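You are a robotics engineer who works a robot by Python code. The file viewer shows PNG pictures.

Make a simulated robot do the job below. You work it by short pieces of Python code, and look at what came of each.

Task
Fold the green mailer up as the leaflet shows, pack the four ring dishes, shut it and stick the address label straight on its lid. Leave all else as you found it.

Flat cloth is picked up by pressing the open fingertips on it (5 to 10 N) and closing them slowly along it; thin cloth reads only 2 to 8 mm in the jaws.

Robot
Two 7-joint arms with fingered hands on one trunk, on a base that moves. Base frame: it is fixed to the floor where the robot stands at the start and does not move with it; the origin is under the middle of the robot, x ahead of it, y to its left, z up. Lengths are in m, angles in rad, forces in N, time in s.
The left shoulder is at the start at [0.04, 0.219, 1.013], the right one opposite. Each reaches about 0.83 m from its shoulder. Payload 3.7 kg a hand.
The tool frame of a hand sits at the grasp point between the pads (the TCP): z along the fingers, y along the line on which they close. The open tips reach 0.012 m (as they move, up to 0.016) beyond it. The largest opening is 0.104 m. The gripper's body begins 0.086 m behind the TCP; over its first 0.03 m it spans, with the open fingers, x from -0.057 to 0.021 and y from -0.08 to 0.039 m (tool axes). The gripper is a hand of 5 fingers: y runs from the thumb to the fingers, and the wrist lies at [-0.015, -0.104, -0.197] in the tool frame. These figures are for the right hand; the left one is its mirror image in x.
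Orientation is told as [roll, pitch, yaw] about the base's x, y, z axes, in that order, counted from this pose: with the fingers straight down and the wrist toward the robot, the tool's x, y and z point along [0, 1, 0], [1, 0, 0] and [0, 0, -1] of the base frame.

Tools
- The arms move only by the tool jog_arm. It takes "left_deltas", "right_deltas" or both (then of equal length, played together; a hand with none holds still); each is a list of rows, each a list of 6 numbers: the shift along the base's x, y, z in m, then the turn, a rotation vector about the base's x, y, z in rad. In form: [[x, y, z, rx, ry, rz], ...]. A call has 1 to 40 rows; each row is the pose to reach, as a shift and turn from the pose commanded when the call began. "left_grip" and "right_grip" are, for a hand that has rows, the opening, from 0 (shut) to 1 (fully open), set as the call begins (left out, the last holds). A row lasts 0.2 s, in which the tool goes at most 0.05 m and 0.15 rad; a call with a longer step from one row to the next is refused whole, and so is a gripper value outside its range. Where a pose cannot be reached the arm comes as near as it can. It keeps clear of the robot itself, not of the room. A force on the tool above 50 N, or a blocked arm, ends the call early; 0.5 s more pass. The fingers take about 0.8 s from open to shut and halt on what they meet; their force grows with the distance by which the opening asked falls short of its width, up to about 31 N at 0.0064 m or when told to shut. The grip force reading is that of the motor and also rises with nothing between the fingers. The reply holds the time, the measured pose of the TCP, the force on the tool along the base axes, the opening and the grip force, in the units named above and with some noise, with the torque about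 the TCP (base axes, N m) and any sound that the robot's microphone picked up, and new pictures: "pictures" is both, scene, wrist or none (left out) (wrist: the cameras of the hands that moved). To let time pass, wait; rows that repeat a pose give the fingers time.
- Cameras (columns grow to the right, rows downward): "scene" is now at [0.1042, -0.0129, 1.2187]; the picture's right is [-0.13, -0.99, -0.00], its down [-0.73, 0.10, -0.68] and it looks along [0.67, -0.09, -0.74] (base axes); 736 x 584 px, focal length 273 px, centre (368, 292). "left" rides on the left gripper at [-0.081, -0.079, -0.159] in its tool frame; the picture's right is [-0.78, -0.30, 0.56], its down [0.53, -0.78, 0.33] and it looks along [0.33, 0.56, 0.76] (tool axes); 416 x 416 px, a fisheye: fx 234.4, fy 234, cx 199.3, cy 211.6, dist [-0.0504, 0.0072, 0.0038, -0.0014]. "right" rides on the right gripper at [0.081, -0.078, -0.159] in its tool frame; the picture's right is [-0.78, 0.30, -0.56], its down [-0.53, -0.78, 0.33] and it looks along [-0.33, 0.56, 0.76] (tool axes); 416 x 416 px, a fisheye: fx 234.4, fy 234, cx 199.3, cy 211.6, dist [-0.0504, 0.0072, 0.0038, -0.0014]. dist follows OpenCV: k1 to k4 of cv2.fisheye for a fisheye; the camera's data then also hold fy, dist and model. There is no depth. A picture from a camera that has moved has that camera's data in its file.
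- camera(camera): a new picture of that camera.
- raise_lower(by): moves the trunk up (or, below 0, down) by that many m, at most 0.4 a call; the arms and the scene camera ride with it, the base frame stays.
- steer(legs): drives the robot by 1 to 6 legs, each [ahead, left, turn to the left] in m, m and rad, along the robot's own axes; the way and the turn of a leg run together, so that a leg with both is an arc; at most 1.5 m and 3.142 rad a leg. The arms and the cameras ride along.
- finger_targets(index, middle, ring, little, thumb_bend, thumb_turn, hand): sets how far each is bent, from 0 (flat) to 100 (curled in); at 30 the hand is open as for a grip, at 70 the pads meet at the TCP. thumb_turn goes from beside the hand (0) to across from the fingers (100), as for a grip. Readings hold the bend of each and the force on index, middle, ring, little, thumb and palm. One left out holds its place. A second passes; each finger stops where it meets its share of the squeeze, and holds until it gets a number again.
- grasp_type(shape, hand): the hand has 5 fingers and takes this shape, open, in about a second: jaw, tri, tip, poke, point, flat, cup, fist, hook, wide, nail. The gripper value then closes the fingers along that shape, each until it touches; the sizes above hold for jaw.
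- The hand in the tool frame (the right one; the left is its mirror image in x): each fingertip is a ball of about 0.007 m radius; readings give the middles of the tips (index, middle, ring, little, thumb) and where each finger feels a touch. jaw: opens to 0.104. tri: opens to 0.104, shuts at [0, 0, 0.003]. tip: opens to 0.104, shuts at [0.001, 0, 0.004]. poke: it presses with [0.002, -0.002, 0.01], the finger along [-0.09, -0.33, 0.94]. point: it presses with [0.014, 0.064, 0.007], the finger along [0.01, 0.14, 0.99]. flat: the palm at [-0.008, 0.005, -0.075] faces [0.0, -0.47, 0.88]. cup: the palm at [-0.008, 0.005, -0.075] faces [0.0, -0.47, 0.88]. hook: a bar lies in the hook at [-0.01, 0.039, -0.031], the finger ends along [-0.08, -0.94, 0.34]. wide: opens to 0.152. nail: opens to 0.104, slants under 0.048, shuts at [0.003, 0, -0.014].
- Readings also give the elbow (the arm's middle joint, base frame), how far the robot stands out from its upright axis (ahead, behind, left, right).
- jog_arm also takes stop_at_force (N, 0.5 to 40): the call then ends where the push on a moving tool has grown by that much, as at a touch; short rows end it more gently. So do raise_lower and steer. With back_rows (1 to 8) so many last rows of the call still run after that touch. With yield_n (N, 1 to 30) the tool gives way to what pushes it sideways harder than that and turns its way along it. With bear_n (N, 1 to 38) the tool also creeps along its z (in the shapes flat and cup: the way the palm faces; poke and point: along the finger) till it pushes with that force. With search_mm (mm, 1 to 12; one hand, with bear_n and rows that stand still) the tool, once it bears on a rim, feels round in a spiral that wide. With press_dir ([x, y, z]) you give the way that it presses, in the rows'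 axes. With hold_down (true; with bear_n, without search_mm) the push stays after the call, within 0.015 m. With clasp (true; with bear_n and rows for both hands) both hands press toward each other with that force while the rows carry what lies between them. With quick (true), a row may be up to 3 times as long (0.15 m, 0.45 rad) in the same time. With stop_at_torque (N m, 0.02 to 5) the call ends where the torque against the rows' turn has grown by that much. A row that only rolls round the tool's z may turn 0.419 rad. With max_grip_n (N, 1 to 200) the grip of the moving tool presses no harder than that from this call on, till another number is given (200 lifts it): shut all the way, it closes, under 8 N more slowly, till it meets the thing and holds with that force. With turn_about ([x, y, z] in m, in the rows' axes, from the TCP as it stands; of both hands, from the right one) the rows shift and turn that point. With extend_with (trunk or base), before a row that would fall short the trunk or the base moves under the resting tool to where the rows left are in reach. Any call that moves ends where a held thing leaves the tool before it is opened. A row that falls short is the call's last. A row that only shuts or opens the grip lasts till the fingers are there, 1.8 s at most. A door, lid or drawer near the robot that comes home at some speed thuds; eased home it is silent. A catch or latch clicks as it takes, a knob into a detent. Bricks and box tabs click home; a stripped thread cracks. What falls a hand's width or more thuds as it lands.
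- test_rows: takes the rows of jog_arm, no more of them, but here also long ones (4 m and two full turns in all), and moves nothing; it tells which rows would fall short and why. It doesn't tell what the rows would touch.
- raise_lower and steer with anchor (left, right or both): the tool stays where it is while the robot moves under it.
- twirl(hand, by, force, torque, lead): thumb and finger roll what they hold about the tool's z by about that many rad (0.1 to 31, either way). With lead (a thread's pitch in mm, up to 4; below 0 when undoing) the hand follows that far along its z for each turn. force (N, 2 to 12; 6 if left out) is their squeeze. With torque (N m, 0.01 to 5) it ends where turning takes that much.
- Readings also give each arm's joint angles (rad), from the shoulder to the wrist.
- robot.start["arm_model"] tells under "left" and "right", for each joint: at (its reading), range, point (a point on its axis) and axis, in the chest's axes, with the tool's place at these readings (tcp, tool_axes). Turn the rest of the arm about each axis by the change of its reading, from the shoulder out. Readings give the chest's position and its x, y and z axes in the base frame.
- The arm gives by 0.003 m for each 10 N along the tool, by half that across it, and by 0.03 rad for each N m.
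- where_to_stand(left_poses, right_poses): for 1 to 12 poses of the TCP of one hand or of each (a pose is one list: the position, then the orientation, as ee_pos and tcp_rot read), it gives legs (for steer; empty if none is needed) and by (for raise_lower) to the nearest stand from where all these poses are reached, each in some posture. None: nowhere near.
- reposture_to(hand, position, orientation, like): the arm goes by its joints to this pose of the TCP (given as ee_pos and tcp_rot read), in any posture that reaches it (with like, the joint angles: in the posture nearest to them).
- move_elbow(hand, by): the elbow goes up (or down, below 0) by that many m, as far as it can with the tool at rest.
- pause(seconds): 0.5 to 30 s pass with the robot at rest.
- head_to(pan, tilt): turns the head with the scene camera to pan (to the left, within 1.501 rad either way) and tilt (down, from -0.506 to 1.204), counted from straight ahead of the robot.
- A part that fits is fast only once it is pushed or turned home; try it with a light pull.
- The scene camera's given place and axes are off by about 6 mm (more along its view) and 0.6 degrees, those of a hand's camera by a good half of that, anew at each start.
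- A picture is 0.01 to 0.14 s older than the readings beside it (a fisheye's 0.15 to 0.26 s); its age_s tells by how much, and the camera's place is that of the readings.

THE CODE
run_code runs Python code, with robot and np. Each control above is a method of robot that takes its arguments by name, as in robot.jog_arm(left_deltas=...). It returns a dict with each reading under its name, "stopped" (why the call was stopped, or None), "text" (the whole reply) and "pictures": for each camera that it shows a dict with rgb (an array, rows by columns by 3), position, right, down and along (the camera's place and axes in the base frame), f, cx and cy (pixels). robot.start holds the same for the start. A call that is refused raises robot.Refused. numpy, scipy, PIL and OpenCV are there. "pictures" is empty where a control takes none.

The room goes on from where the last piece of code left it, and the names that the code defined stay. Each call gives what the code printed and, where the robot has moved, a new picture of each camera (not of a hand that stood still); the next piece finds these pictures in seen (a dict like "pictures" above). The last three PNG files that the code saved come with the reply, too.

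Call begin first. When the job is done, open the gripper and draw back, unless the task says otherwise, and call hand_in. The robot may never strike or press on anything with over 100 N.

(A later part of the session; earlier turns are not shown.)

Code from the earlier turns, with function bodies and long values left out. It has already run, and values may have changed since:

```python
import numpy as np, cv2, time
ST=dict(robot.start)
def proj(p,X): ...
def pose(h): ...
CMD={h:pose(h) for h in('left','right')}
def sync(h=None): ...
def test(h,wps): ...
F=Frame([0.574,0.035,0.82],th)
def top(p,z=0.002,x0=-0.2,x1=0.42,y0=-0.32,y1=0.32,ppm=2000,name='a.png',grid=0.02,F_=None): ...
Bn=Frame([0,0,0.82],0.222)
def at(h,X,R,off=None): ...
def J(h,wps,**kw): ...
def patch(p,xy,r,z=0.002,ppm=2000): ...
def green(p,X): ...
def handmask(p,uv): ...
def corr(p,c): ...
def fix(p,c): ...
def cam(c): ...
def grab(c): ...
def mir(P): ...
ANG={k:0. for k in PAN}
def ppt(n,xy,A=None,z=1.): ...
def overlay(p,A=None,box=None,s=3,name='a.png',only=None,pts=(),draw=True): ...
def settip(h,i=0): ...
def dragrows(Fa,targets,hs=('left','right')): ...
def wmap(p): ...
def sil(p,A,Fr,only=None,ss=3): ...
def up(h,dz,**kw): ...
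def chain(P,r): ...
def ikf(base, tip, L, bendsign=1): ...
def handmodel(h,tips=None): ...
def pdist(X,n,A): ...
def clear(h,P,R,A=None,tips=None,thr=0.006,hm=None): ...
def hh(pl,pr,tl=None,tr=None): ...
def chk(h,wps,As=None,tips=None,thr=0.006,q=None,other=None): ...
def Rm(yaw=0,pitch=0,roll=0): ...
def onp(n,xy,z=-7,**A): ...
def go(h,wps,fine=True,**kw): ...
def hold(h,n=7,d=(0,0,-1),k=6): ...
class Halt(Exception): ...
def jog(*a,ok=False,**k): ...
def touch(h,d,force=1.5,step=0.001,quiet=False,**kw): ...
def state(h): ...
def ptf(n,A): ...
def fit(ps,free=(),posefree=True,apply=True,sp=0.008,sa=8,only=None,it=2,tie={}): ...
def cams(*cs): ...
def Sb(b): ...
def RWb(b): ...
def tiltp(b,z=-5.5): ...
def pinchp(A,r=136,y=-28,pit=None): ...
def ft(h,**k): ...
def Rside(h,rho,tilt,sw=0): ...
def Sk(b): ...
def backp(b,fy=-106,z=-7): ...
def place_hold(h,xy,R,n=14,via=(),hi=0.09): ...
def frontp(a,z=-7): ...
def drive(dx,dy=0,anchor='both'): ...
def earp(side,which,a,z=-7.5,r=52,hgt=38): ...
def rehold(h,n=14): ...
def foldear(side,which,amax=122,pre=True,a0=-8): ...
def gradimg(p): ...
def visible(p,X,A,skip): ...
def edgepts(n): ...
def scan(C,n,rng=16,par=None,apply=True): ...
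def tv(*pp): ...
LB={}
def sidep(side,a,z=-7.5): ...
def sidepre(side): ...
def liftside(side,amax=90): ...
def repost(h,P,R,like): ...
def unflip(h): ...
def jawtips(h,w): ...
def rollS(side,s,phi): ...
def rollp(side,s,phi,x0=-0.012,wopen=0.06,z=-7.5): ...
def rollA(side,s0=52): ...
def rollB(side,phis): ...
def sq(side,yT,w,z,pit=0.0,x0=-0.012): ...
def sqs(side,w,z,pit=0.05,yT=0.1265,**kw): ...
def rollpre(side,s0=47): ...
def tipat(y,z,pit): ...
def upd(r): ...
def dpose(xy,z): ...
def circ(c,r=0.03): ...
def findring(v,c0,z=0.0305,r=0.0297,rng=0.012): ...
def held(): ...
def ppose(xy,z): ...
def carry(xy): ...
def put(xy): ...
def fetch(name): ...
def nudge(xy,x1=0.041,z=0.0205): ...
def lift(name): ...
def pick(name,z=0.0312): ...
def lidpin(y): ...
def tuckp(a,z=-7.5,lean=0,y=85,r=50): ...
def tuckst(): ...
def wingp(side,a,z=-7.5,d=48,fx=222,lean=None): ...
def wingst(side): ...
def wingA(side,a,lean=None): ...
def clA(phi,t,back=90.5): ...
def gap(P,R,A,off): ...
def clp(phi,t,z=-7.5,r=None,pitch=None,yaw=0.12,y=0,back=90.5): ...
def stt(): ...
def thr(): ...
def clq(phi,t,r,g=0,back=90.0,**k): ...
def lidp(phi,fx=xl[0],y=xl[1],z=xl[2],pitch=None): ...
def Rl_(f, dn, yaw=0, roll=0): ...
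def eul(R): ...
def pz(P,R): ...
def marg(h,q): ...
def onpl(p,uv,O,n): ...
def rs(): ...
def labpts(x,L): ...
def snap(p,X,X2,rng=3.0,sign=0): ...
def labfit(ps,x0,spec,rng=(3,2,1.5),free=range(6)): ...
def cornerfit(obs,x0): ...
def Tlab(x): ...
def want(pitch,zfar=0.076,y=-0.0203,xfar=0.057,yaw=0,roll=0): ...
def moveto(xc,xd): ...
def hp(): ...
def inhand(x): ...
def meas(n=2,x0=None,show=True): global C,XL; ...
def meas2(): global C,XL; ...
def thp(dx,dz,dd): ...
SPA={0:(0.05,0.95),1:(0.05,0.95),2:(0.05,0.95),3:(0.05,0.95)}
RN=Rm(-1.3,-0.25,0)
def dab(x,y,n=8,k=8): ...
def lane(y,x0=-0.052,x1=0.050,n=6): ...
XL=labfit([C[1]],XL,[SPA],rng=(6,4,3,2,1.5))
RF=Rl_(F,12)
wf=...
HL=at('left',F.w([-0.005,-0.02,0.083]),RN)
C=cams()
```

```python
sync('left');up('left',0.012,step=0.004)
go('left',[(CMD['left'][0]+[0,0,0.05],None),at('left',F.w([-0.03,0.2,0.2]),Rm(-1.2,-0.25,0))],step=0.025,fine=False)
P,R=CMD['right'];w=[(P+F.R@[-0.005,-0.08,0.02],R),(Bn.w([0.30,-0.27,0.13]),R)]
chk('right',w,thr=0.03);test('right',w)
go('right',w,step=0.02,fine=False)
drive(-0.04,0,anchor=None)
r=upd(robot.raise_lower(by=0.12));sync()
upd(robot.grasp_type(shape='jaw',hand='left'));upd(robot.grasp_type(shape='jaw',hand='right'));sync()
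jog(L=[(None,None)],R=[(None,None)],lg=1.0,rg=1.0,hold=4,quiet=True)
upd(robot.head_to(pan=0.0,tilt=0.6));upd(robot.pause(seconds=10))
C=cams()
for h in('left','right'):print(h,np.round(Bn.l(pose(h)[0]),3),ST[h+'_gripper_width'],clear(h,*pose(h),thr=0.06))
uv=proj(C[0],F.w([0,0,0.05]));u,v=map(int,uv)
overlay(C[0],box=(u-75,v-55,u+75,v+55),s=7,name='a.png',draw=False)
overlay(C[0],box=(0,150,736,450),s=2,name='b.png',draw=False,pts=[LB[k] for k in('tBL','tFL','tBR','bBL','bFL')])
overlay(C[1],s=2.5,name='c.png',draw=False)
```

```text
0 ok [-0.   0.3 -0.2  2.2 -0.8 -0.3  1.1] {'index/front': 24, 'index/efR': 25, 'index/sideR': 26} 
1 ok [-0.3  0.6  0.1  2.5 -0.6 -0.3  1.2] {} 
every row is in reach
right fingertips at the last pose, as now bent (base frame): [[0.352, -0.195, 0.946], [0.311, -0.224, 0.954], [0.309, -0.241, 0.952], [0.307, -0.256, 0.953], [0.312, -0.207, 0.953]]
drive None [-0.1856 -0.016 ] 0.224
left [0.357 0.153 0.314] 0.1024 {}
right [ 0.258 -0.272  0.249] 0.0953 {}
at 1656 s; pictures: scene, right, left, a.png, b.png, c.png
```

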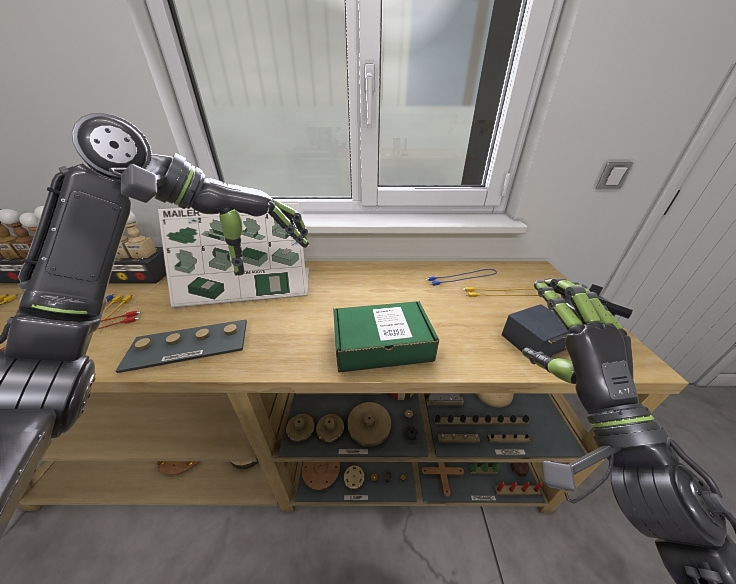

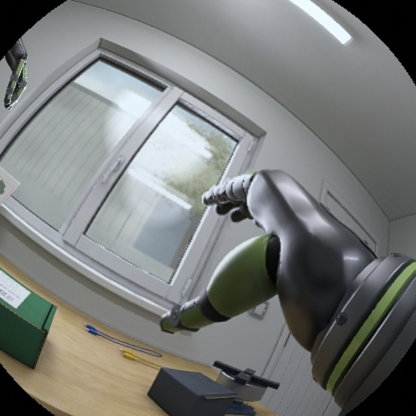

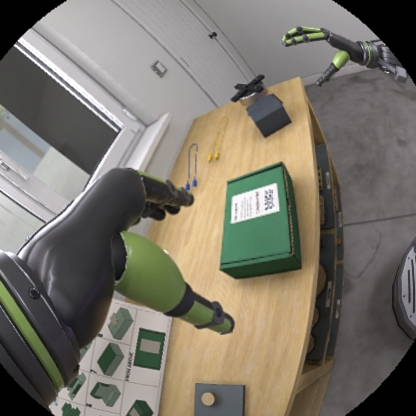

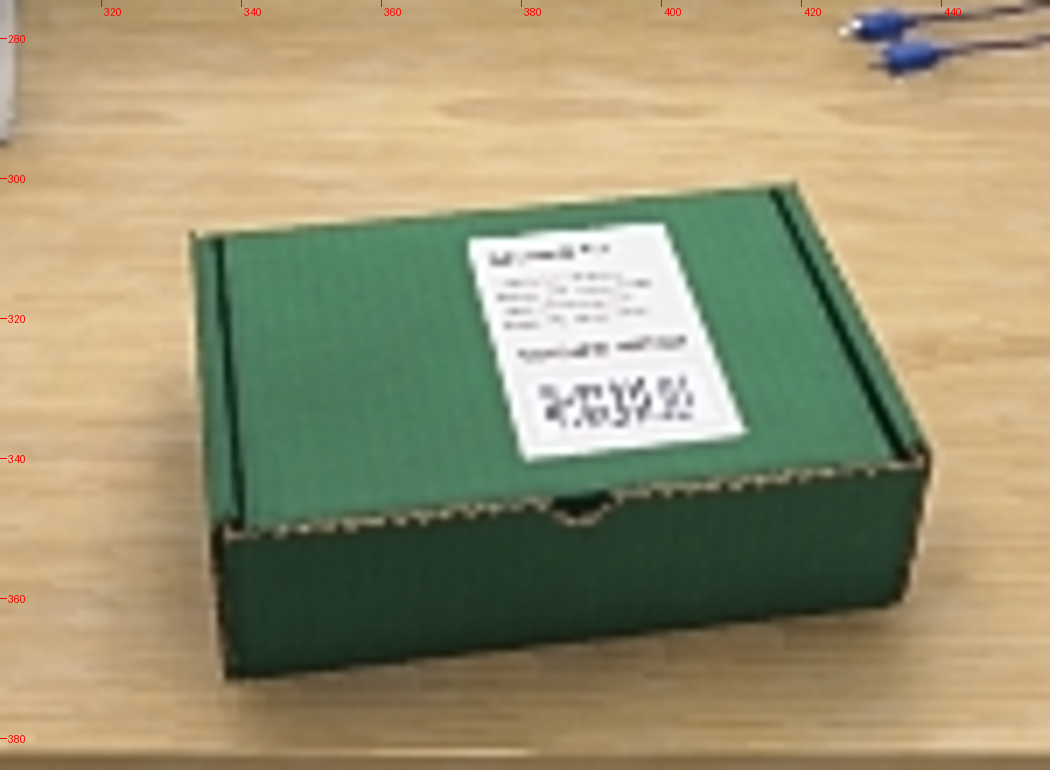

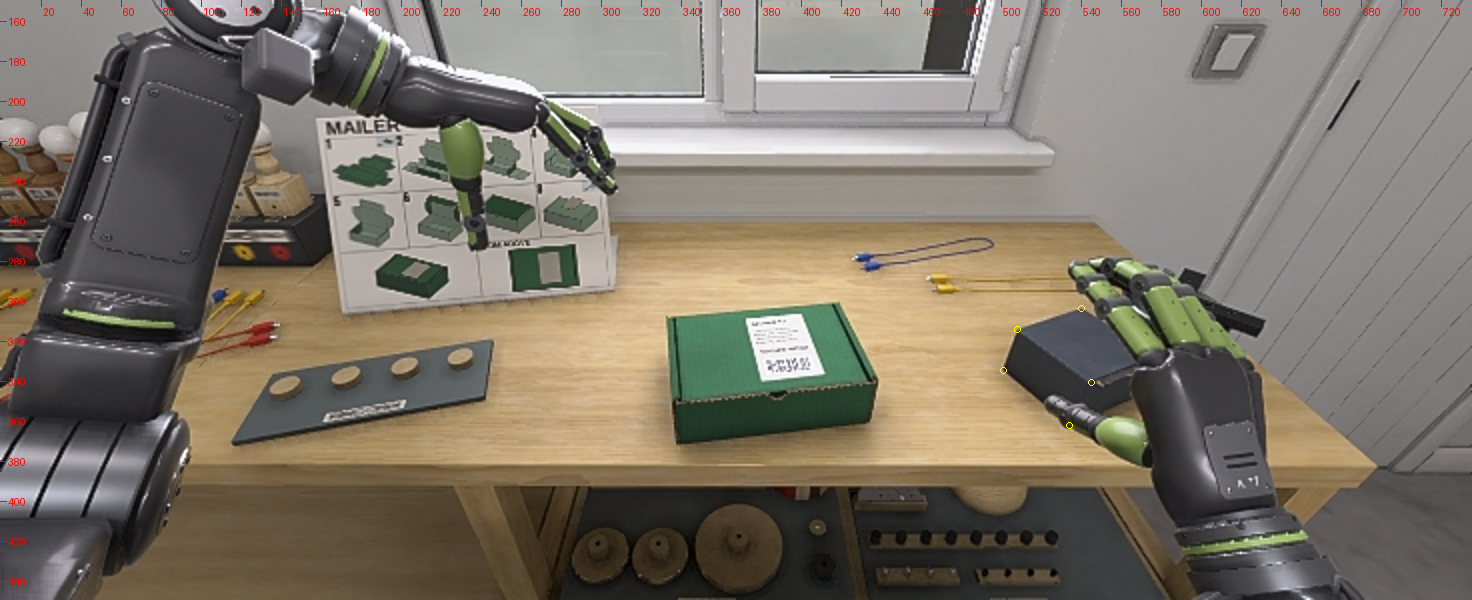

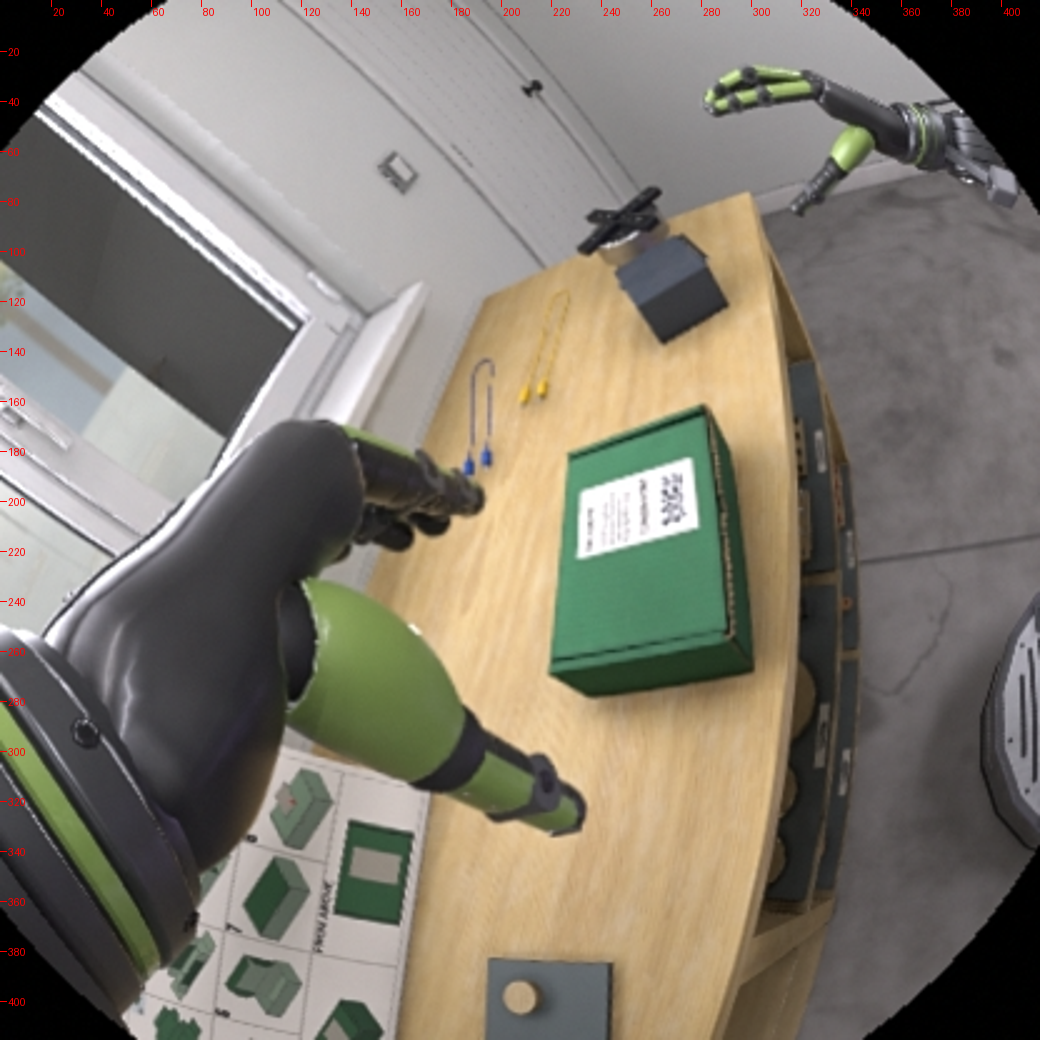

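Request:
hand_in()

```text
Handed in.
```

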